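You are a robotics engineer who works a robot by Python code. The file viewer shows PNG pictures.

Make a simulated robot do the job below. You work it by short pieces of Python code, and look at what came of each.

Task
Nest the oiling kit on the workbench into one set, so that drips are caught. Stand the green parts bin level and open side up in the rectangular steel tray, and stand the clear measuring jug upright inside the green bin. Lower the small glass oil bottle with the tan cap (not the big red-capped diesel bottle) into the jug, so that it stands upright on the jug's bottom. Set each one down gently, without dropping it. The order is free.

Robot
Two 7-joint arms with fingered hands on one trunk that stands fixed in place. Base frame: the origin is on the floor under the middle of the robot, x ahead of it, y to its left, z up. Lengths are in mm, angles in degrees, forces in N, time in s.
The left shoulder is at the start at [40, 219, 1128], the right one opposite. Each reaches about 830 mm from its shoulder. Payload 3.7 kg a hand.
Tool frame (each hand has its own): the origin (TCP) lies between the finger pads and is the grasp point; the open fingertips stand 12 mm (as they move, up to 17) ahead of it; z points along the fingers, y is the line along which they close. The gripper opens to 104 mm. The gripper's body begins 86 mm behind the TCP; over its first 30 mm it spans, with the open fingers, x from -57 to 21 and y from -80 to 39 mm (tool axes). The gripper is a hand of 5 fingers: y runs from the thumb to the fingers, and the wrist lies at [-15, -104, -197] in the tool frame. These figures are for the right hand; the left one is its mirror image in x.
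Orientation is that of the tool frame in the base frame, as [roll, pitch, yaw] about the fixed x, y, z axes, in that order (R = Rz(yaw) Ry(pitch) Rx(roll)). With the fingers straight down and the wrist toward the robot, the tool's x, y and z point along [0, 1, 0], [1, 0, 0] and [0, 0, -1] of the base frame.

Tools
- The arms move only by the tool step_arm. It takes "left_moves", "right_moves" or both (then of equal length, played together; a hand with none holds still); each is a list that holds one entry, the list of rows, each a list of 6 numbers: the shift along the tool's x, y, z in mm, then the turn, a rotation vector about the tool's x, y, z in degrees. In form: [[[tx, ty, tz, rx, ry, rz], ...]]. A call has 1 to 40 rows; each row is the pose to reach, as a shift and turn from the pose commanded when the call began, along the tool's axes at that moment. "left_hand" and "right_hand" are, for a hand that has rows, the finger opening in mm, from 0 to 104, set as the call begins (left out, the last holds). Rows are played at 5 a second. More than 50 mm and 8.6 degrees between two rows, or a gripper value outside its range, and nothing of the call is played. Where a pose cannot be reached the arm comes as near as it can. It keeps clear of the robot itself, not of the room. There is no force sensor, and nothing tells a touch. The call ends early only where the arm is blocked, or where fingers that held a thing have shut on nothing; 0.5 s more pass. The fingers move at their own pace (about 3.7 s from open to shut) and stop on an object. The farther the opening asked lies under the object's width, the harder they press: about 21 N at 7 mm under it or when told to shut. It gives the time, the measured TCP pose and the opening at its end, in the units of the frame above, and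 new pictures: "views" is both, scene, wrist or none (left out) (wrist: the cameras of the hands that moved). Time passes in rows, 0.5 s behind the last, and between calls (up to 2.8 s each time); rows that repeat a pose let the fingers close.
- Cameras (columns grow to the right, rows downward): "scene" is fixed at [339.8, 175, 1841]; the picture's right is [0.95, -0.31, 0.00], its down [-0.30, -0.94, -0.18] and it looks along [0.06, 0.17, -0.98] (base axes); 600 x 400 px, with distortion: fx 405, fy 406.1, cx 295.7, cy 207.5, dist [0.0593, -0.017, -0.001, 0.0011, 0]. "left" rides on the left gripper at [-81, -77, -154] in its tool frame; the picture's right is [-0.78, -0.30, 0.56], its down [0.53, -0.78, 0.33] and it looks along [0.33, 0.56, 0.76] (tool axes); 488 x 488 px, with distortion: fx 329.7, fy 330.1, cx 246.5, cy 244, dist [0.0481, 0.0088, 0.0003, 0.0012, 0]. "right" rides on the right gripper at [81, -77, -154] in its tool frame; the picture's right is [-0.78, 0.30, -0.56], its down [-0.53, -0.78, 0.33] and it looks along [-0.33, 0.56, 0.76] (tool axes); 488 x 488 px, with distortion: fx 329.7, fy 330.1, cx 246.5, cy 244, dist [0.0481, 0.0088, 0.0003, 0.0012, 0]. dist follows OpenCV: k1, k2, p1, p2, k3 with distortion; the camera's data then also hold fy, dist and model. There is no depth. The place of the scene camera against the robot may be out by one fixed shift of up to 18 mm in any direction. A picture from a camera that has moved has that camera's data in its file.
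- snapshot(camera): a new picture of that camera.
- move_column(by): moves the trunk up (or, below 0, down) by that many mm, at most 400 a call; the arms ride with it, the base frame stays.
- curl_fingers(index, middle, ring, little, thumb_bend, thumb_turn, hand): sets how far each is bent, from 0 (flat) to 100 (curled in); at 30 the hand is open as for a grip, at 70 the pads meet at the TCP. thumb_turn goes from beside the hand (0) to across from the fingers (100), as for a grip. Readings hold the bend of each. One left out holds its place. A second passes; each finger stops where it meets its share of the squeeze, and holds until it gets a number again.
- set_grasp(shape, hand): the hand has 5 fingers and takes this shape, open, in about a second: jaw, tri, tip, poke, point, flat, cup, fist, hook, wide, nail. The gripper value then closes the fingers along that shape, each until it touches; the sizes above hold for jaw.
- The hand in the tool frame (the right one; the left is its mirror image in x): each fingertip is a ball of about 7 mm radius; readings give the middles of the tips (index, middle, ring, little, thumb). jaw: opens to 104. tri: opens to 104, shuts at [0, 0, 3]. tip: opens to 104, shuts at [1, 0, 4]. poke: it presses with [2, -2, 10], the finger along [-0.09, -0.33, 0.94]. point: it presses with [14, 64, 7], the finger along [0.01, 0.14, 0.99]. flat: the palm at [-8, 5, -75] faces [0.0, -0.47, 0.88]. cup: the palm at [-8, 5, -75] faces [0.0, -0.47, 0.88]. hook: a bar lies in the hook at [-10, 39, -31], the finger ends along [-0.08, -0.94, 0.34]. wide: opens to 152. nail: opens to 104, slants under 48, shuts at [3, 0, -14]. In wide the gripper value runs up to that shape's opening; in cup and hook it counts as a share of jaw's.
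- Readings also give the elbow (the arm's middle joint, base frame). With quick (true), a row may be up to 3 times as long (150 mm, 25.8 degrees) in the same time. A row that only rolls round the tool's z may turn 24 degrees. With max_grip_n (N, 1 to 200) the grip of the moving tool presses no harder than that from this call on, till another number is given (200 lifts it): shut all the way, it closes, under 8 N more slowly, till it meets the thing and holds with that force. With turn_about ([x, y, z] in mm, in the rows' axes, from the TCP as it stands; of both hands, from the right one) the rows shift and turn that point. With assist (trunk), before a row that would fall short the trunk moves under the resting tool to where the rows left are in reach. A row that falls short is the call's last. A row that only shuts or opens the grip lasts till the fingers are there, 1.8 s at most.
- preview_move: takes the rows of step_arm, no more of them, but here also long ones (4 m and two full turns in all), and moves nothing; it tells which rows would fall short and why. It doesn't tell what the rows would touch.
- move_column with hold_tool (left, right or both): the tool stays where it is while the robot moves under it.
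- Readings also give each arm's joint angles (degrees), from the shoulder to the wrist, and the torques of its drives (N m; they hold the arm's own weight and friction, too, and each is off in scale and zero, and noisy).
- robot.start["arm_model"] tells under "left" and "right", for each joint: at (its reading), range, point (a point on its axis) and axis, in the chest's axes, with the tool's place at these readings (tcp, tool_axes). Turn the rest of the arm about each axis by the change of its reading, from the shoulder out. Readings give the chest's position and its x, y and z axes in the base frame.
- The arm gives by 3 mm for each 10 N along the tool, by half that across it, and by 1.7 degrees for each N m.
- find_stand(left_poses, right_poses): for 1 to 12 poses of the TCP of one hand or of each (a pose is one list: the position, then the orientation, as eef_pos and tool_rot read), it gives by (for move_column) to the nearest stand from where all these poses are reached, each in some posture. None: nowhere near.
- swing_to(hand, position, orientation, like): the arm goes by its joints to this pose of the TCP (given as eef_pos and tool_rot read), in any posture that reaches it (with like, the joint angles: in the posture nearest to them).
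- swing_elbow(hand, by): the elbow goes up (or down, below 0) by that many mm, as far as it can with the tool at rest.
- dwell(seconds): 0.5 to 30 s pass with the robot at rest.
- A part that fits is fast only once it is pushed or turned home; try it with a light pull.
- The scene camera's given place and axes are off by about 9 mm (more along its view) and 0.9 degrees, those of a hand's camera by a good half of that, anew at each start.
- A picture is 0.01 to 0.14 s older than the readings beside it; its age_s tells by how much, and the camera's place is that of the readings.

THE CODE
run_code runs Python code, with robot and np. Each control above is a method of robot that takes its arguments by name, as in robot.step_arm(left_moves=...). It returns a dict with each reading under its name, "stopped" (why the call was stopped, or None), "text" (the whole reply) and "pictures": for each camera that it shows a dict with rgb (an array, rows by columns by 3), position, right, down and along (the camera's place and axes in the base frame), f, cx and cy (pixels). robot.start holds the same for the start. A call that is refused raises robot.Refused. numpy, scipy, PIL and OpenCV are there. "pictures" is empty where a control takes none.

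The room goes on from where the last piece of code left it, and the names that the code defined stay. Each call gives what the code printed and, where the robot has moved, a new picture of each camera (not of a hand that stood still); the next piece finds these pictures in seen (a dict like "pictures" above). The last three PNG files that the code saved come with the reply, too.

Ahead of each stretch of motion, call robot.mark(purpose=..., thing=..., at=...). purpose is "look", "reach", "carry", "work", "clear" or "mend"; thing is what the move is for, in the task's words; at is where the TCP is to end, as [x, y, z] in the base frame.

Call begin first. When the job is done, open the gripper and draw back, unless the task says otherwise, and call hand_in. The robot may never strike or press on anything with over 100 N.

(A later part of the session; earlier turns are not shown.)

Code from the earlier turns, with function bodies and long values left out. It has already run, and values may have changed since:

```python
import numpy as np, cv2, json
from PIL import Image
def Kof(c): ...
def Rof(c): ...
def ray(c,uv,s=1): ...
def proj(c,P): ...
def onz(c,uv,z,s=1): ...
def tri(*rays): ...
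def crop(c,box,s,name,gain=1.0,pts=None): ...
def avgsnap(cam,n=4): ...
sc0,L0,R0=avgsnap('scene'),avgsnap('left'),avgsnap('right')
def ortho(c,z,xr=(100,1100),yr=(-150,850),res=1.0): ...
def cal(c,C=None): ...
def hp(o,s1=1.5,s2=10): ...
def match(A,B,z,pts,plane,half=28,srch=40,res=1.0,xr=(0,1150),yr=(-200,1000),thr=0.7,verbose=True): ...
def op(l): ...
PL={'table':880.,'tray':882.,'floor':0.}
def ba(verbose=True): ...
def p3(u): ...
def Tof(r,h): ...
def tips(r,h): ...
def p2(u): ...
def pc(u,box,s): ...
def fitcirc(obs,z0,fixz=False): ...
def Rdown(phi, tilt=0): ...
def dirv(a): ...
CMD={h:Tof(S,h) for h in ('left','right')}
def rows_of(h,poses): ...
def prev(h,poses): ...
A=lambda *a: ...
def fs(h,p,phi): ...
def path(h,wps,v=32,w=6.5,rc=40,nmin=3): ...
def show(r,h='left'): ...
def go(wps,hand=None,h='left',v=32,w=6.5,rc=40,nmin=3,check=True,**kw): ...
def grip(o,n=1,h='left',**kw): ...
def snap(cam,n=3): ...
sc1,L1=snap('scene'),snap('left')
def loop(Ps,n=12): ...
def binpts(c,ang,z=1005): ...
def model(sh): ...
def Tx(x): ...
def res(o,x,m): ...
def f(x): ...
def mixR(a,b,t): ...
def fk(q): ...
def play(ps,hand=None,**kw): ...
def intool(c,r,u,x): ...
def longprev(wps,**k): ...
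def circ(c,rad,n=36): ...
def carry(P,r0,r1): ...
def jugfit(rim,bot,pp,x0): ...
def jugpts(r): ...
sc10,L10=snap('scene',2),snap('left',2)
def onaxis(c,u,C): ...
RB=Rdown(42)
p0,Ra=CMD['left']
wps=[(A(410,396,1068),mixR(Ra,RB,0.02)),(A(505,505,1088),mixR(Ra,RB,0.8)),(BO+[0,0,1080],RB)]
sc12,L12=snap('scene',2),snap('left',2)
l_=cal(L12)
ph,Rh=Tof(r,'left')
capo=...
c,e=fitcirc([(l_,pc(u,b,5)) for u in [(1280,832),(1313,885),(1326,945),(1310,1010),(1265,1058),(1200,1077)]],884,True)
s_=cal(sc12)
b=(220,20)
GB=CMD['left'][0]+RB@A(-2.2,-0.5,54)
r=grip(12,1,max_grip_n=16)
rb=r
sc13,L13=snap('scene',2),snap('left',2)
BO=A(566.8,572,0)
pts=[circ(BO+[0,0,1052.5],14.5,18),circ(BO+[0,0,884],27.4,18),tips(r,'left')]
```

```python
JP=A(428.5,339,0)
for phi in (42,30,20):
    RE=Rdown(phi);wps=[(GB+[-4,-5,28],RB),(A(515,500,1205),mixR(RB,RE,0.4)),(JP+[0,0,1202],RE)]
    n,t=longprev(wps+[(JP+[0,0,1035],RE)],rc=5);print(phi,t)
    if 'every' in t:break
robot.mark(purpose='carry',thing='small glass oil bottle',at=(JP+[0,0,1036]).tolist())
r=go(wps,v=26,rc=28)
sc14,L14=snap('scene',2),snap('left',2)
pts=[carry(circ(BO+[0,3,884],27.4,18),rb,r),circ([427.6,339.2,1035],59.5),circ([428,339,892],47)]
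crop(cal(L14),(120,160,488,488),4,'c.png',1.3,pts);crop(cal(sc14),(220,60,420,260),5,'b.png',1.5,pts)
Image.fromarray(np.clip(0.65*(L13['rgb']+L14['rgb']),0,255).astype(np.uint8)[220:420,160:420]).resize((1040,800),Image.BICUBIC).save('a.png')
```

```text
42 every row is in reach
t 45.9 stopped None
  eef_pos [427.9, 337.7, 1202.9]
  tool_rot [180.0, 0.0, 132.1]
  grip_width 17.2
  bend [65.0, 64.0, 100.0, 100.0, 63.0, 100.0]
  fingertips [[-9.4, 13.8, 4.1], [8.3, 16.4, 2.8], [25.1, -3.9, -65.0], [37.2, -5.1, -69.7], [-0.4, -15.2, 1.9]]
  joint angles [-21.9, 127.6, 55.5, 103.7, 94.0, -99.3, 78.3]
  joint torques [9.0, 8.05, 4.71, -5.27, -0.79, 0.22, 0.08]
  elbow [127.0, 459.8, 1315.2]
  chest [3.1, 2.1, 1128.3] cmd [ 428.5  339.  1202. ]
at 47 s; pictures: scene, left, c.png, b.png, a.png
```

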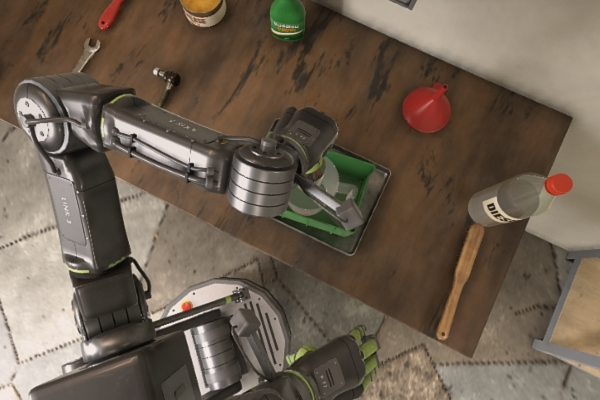

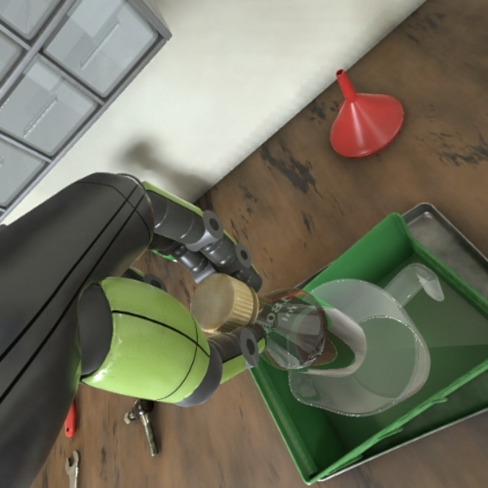

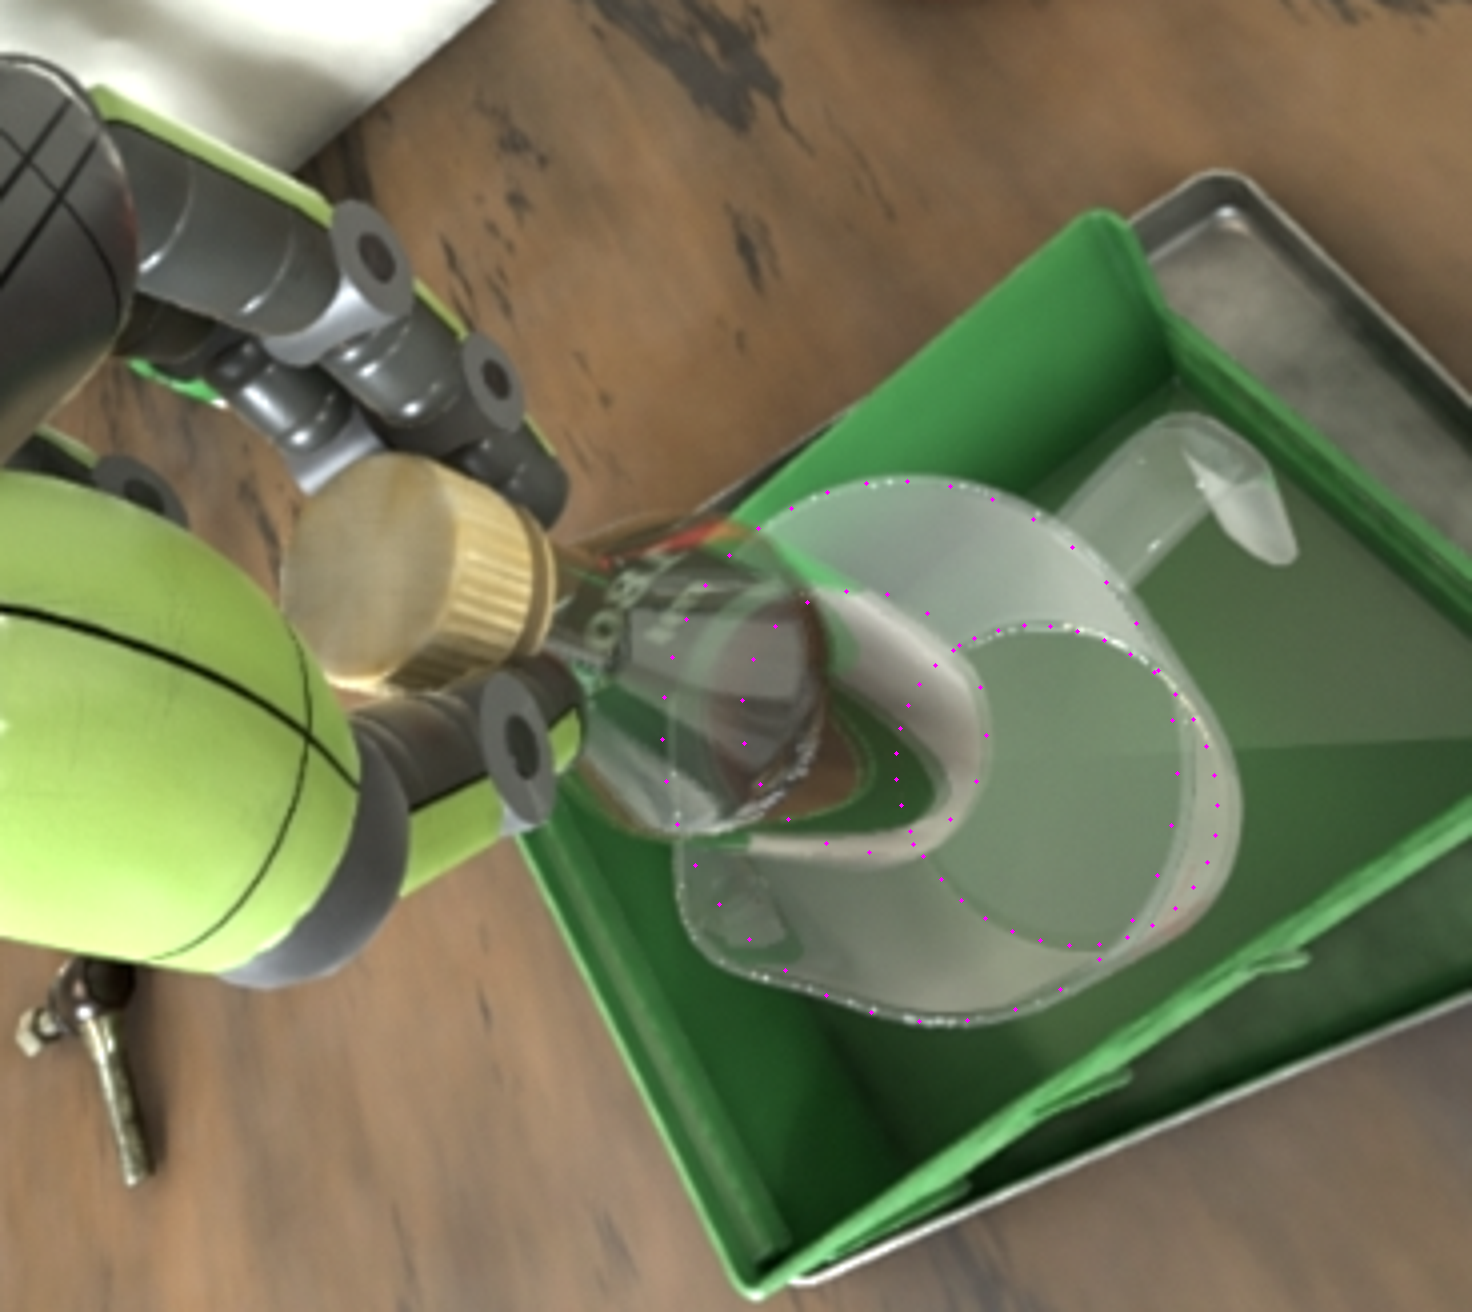

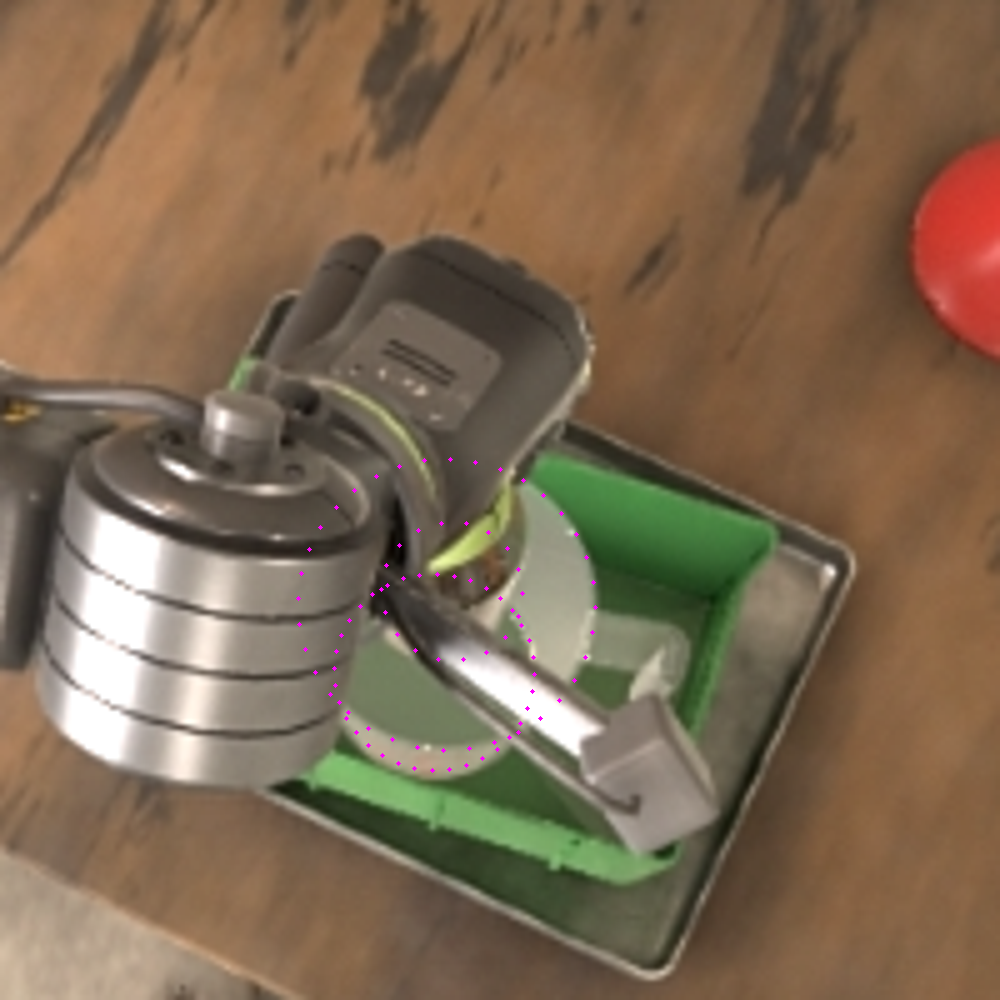

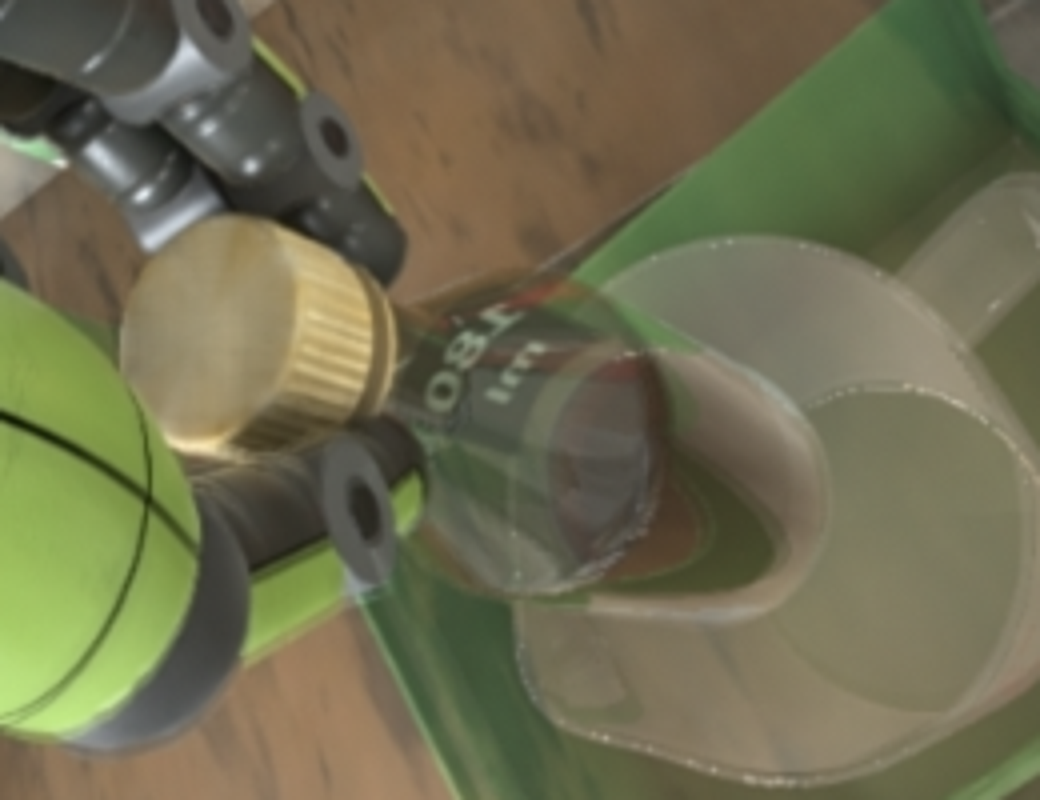

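```python
PE=JP+[0.3,0,1034.3]
robot.mark(purpose='carry',thing='small glass oil bottle',at=PE.tolist())
r=play([(PE+[0,0,z],RE) for z in (160,144,120,95,70,48,31,19,11,6.5,3.5,1.5,0)])
sc15,L15,R15=snap('scene',2),snap('left',2),snap('right',2)
crop(cal(L15),(120,120,488,488),4,'c.png',1.3)
Image.fromarray(np.clip(0.65*(L15['rgb']+L14['rgb']),0,255).astype(np.uint8)[220:420,160:420]).resize((1300,1000),Image.BICUBIC).save('a.png')
```

```text
t 49.9 stopped None
  eef_pos [427.6, 336.0, 1039.5]
  tool_rot [179.9, 0.1, 132.0]
  grip_width 16.5
  bend [66.0, 64.0, 100.0, 100.0, 64.0, 100.0]
  fingertips [[-7.1, 13.2, 3.2], [9.0, 15.3, 5.0], [25.1, -3.9, -65.0], [37.2, -5.1, -69.7], [-0.9, -14.7, 2.5]]
  joint angles [-33.6, 117.9, 46.6, 123.7, 77.2, -87.7, 95.5]
  joint torques [7.65, 7.53, 3.17, -1.86, -0.2, -0.34, 0.03]
  elbow [142.9, 493.4, 1253.7]
  chest [-0.2, 1.7, 1127.2] cmd [ 428.8  339.  1034.3]
at 50 s; pictures: scene, left, c.png, a.png
```

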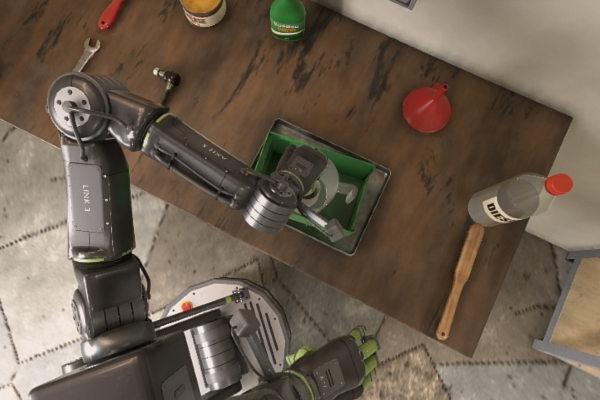

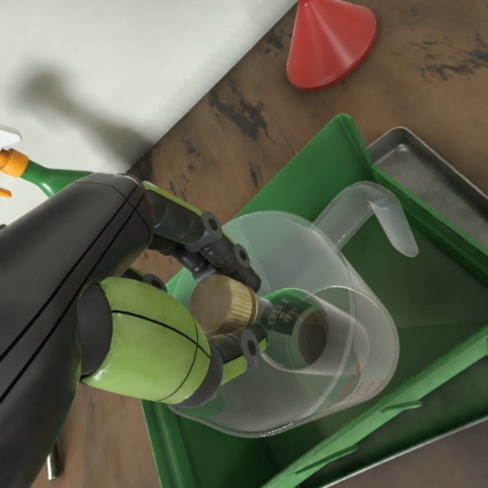

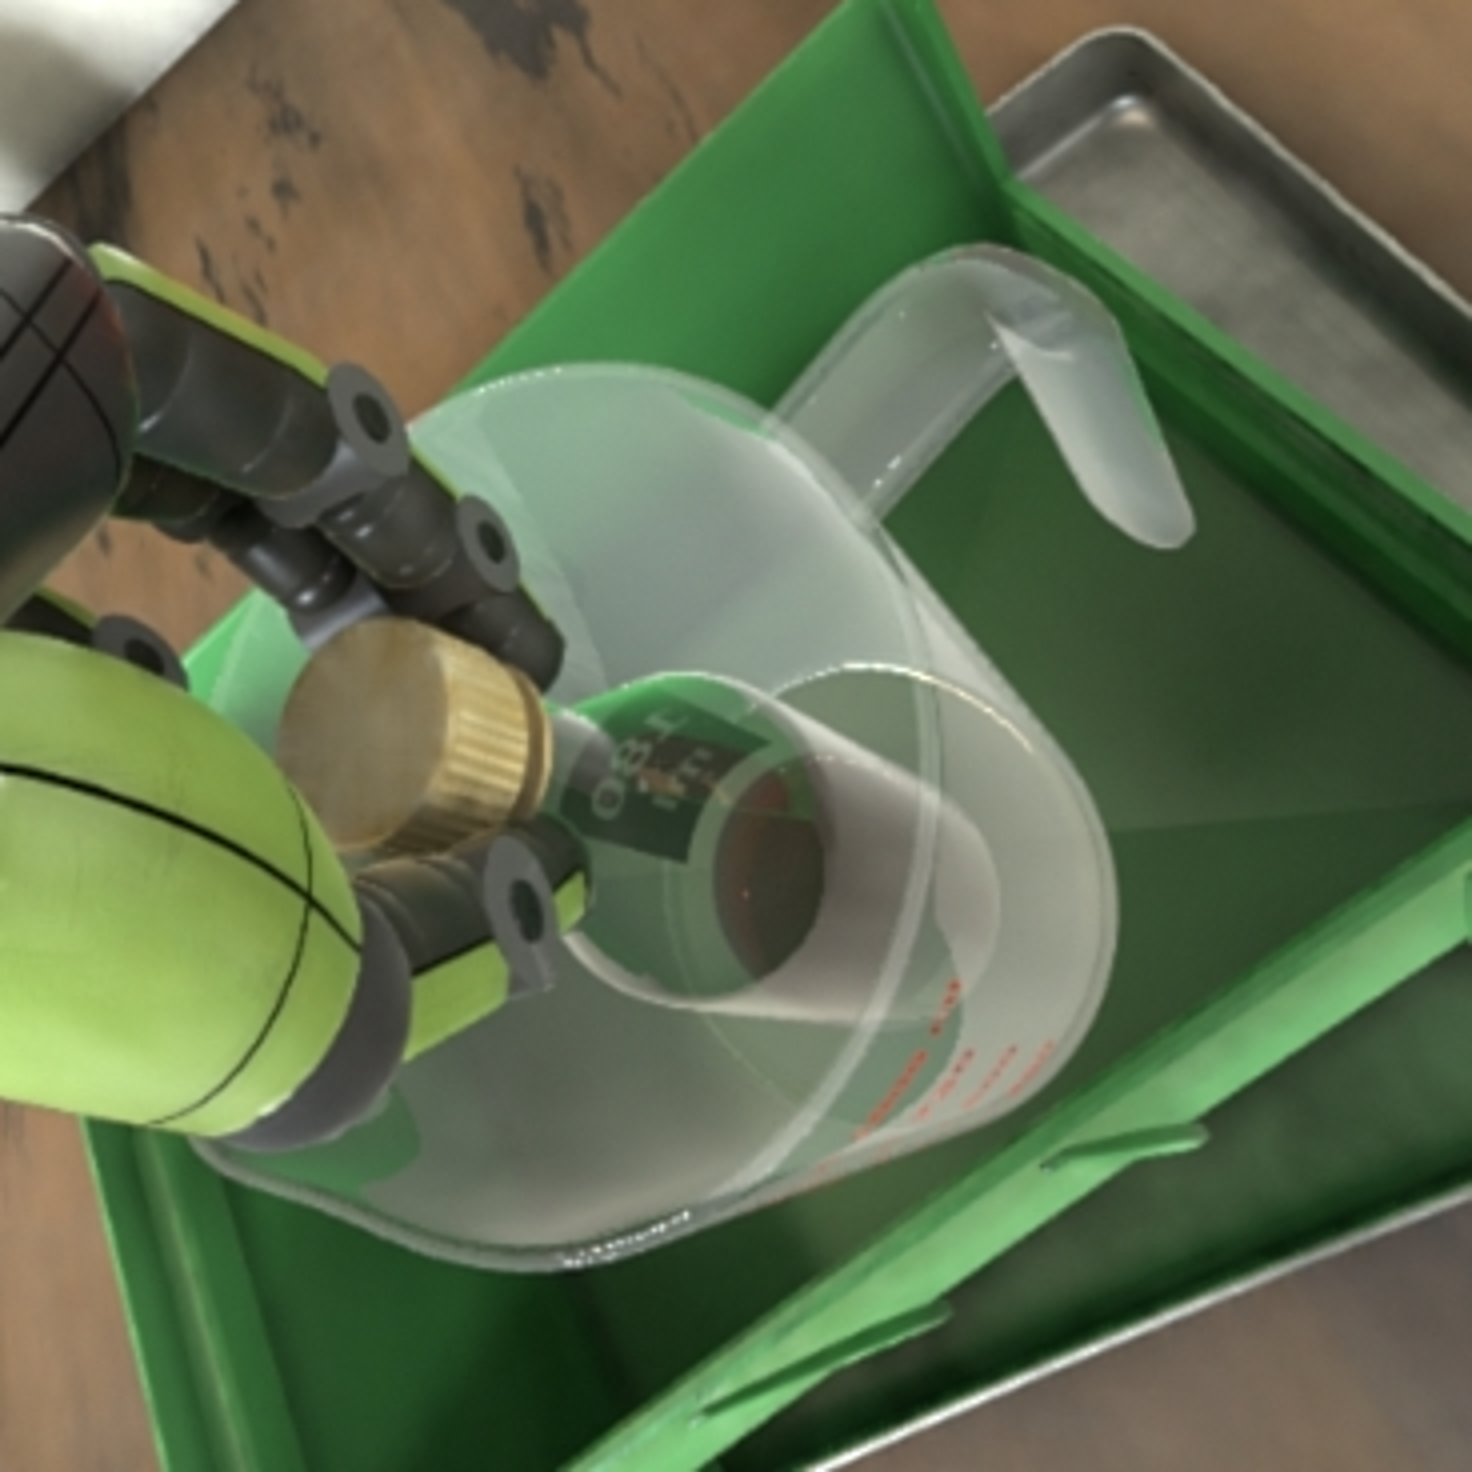

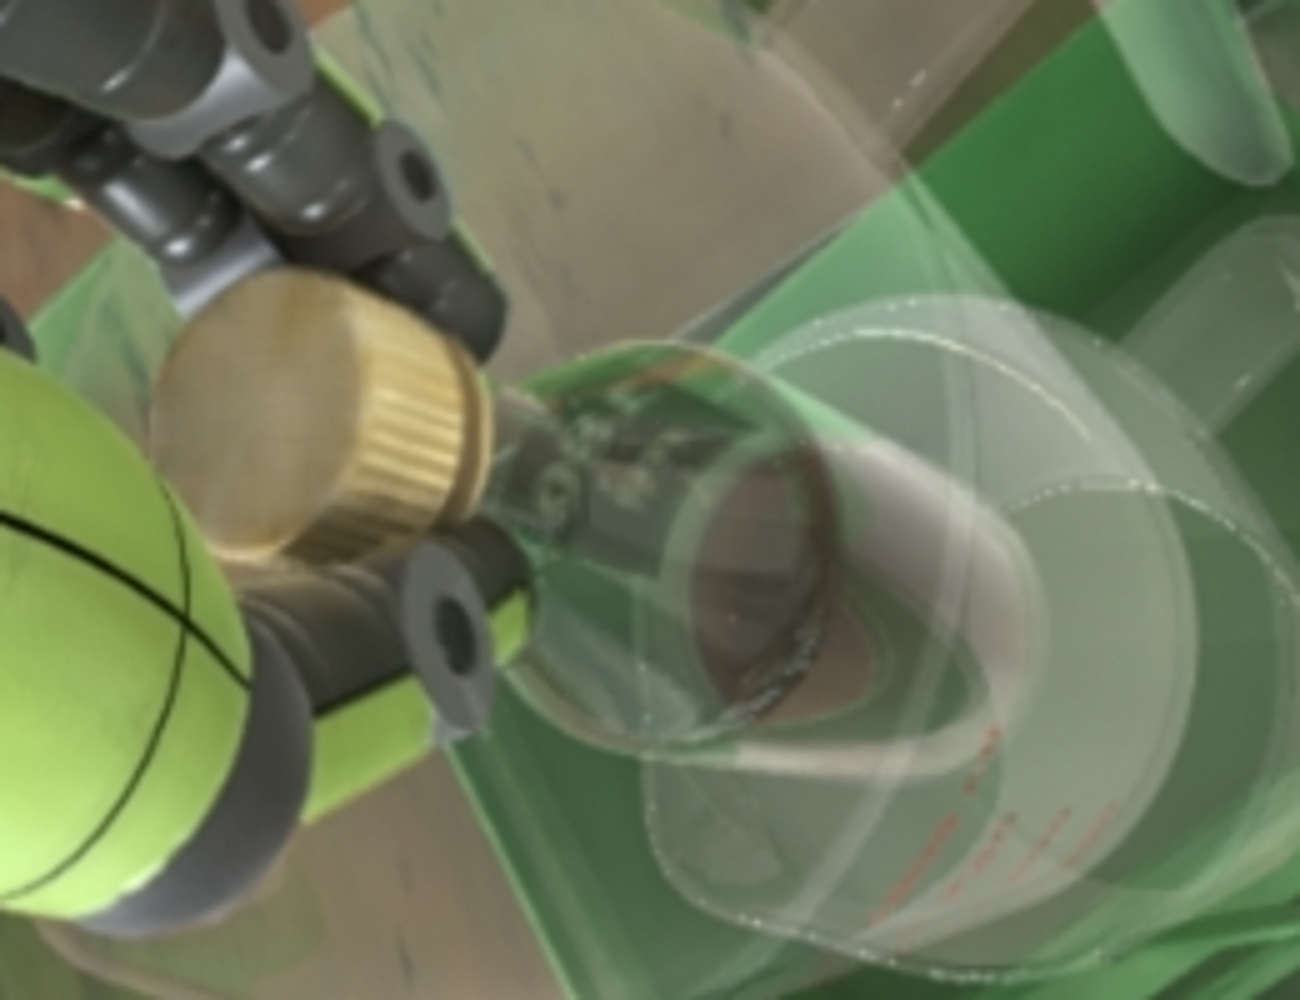

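```python
robot.mark(purpose='clear',thing='small glass oil bottle',at=[300,520,1170])
r=play([(PE+[-0.5,-1,3],RE)]*6,hand=46,max_grip_n=200)
assert r['left_grip_width']>41
r=go([(PE+[-0.5,-1,85],RE),(A(300,520,1170),Rdown(20))],v=28,rc=25)
sc16,L16,R16=snap('scene',3),snap('left',2),snap('right',2)
pts=[circ([427.6,339.2,1035],59.5),circ([428,338,1062],14.5,12)]
crop(cal(sc16),(225,105,405,265),8,'b.png',1.4,pts);crop(cal(L16),(0,0,488,488),3,'c.png',1.2,pts)
d=np.abs(sc16['rgb']-sc1['rgb']);Image.fromarray(np.clip(d*4,0,255).astype(np.uint8)).resize((1200,800)).save('a.png')
```

```text
t 52.2 stopped None
  eef_pos [427.4, 337.1, 1037.2]
  tool_rot [180.0, 0.0, 132.2]
  grip_width 46.1
  bend [53.0, 52.0, 95.0, 96.0, 52.0, 100.0]
  fingertips [[-8.9, 30.7, 4.0], [8.8, 30.7, 4.0], [25.1, -7.3, -54.9], [37.0, -8.4, -62.0], [0.5, -31.9, 2.5]]
  joint angles [-33.6, 118.1, 46.5, 123.9, 77.3, -87.7, 95.8]
  joint torques [8.79, 7.6, 4.46, -2.93, -0.72, -0.08, 0.13]
  elbow [139.9, 491.3, 1255.2]
  chest [0.2, 2.2, 1127.1] cmd [ 428.3  338.  1037.3]
t 56.1 stopped None
  eef_pos [299.0, 518.8, 1170.8]
  tool_rot [179.9, -0.1, 109.8]
  grip_width 46.1
  bend [53.0, 52.0, 95.0, 96.0, 52.0, 100.0]
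  fingertips [[-8.9, 30.7, 4.0], [8.8, 30.7, 4.0], [25.1, -7.3, -54.9], [37.0, -8.4, -62.0], [0.5, -31.9, 2.5]]
  joint angles [-14.3, 85.9, 72.9, 106.5, 81.2, -115.1, 24.3]
  joint torques [3.34, 15.01, 3.2, -0.98, -0.21, 0.65, 0.13]
  elbow [44.8, 537.8, 1123.8]
  chest [-0.2, 1.9, 1126.8] cmd [ 300.  520. 1170.]
at 56 s; pictures: scene, left, b.png, c.png, a.png
```

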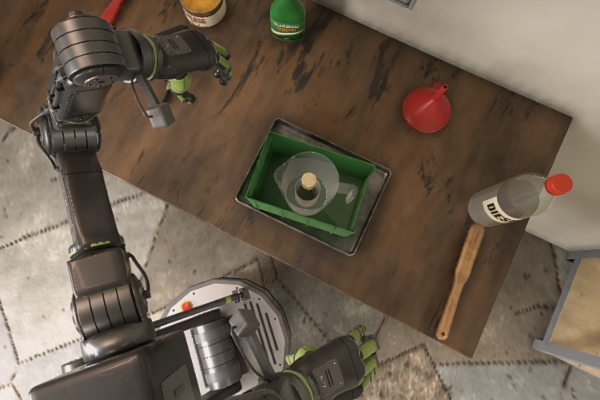

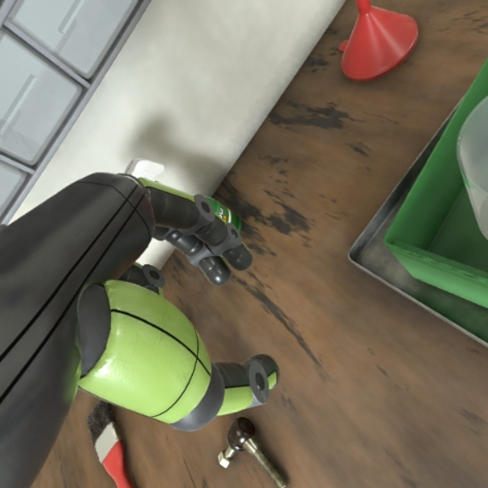

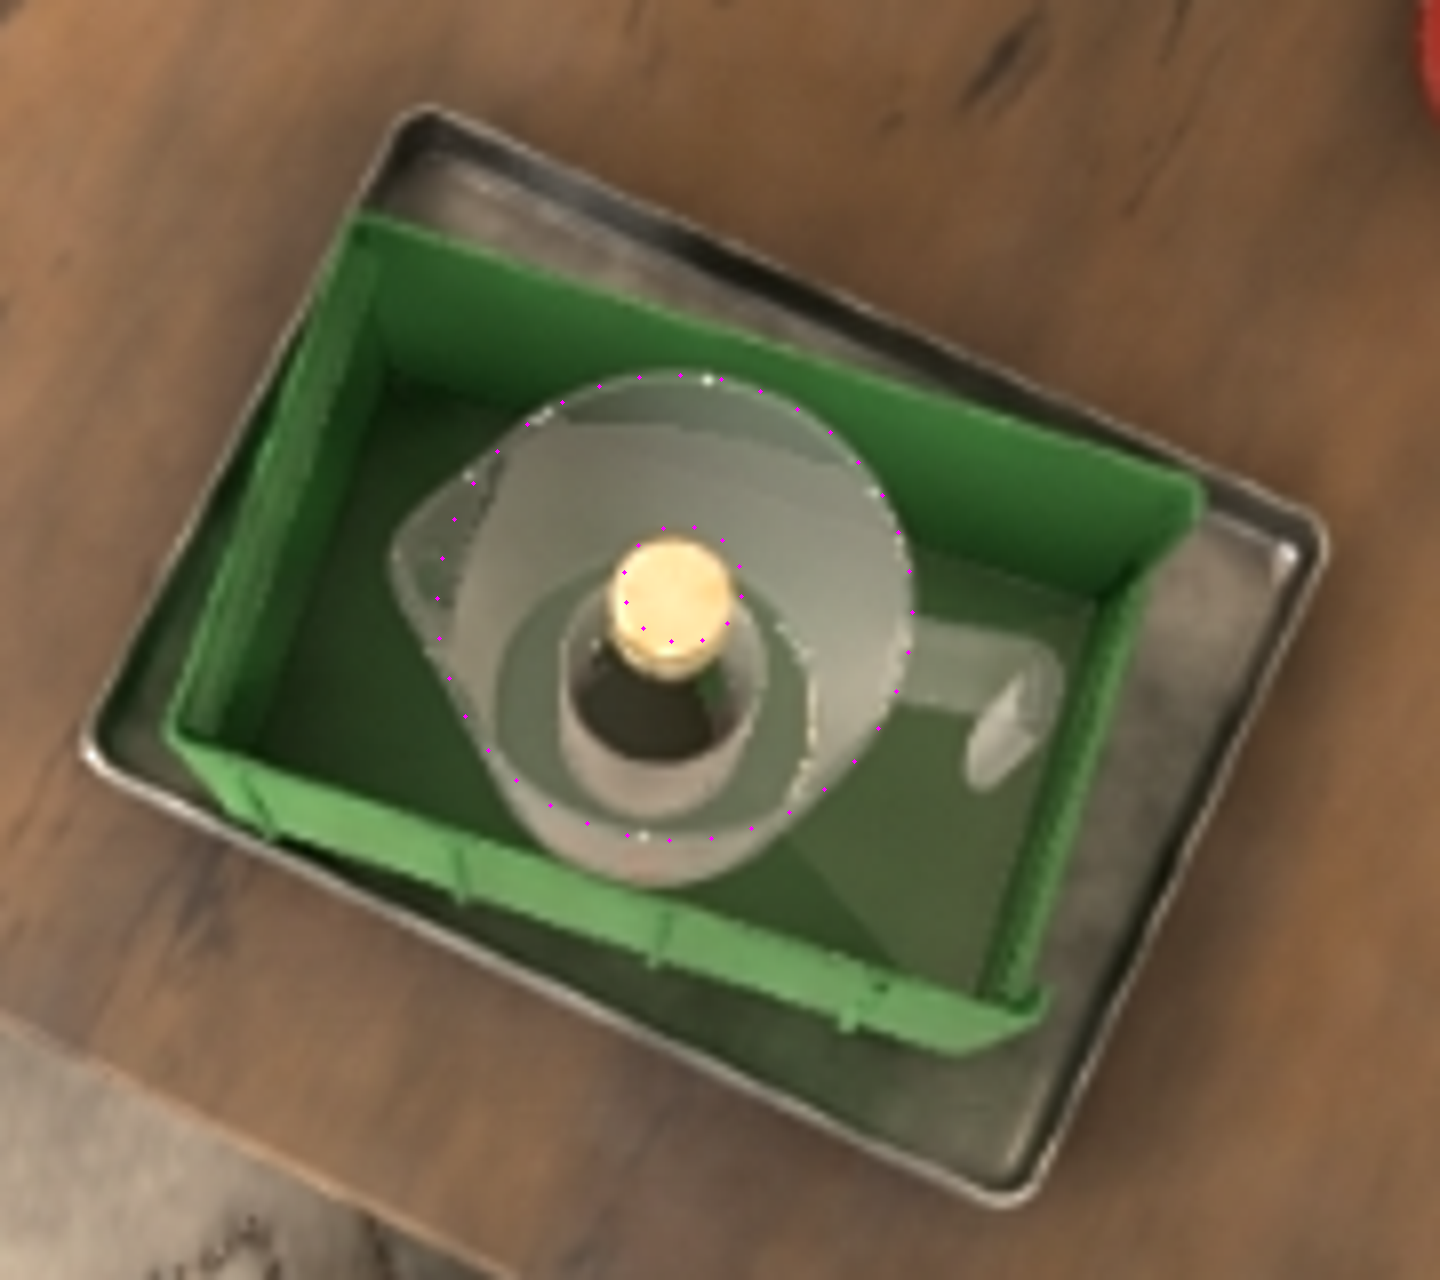

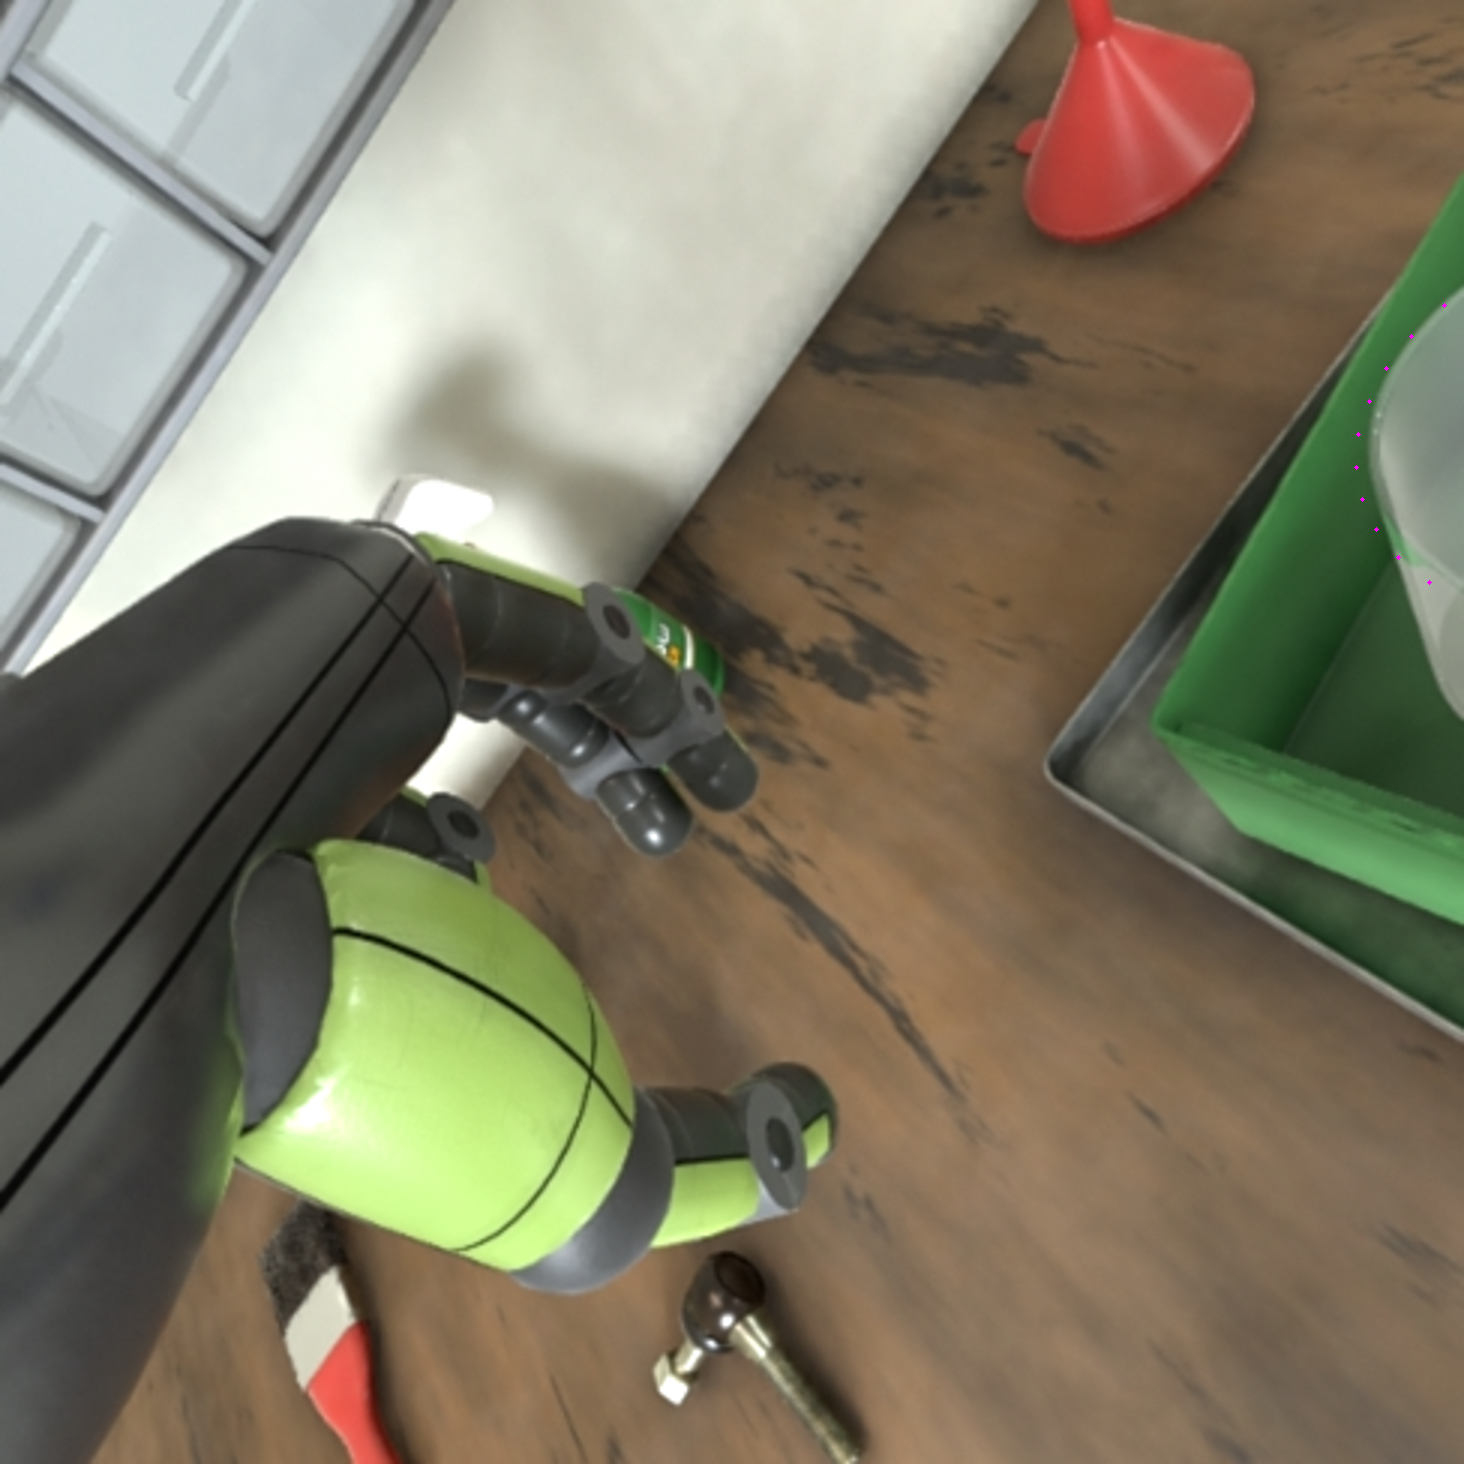

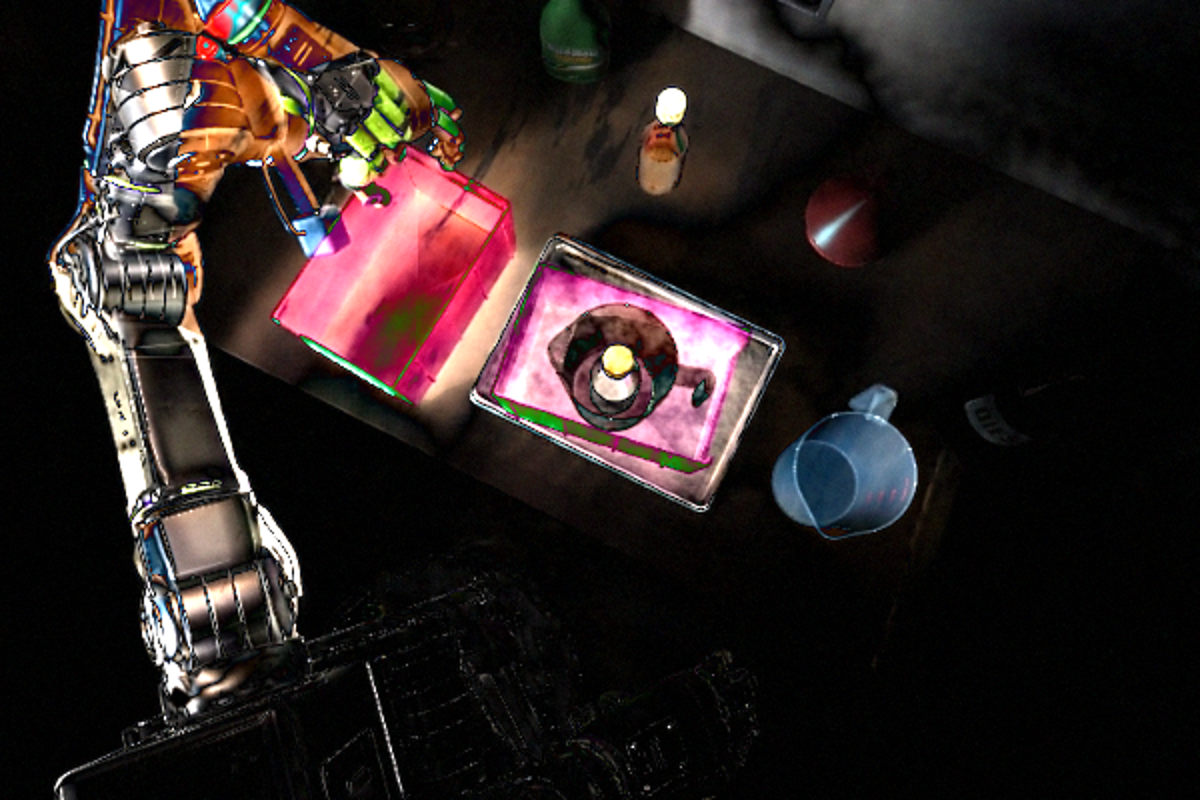

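```python
s_=cal(sc16);b=(225,105)
cs=dict(FRt=(355,212),NRt=(1205,486),NLt=(1040,1022),FLt=(162,735))
print('FLt',tri(ray(s_,pc(cs['FLt'],b,8)),ray(cal(L10),(1375,505),3)))
print('FRt',tri(ray(s_,pc(cs['FRt'],b,8)),ray(cal(L10),(826,1436),3)))
print('NLt',tri(ray(s_,pc(cs['NLt'],b,8)),ray(cal(L10),(682,543),3)))
print('NRt',tri(ray(s_,pc(cs['NRt'],b,8)),ray(cal(L15),(344,113))))
print('cap',onz(s_,pc((671,595),b,8),1064),'base',fitcirc([(s_,pc(u,b,8)) for u in [(560,730),(580,785),(650,817),(715,795),(745,745)]],894,True))
```

```text
FLt (array([ 294.4,  353.3, 1009.5]), [0.2, 0.2])
FRt (array([ 384.7,  471.9, 1006.1]), [0.2, 0.2])
NLt (array([ 483. ,  212.4, 1008.5]), [1.3, 1.3])
NRt (array([ 573.9,  329.6, 1006. ]), [2.4, 2.4])
cap [ 424.3  335.9 1064. ] base (array([426.2, 335.8,  27.5, 894. ]), np.float64(0.36294750602312575))
at 56 s; pictures: none, as the robot has not moved
```

Request:
hand_in()

```text
Handed in.
```

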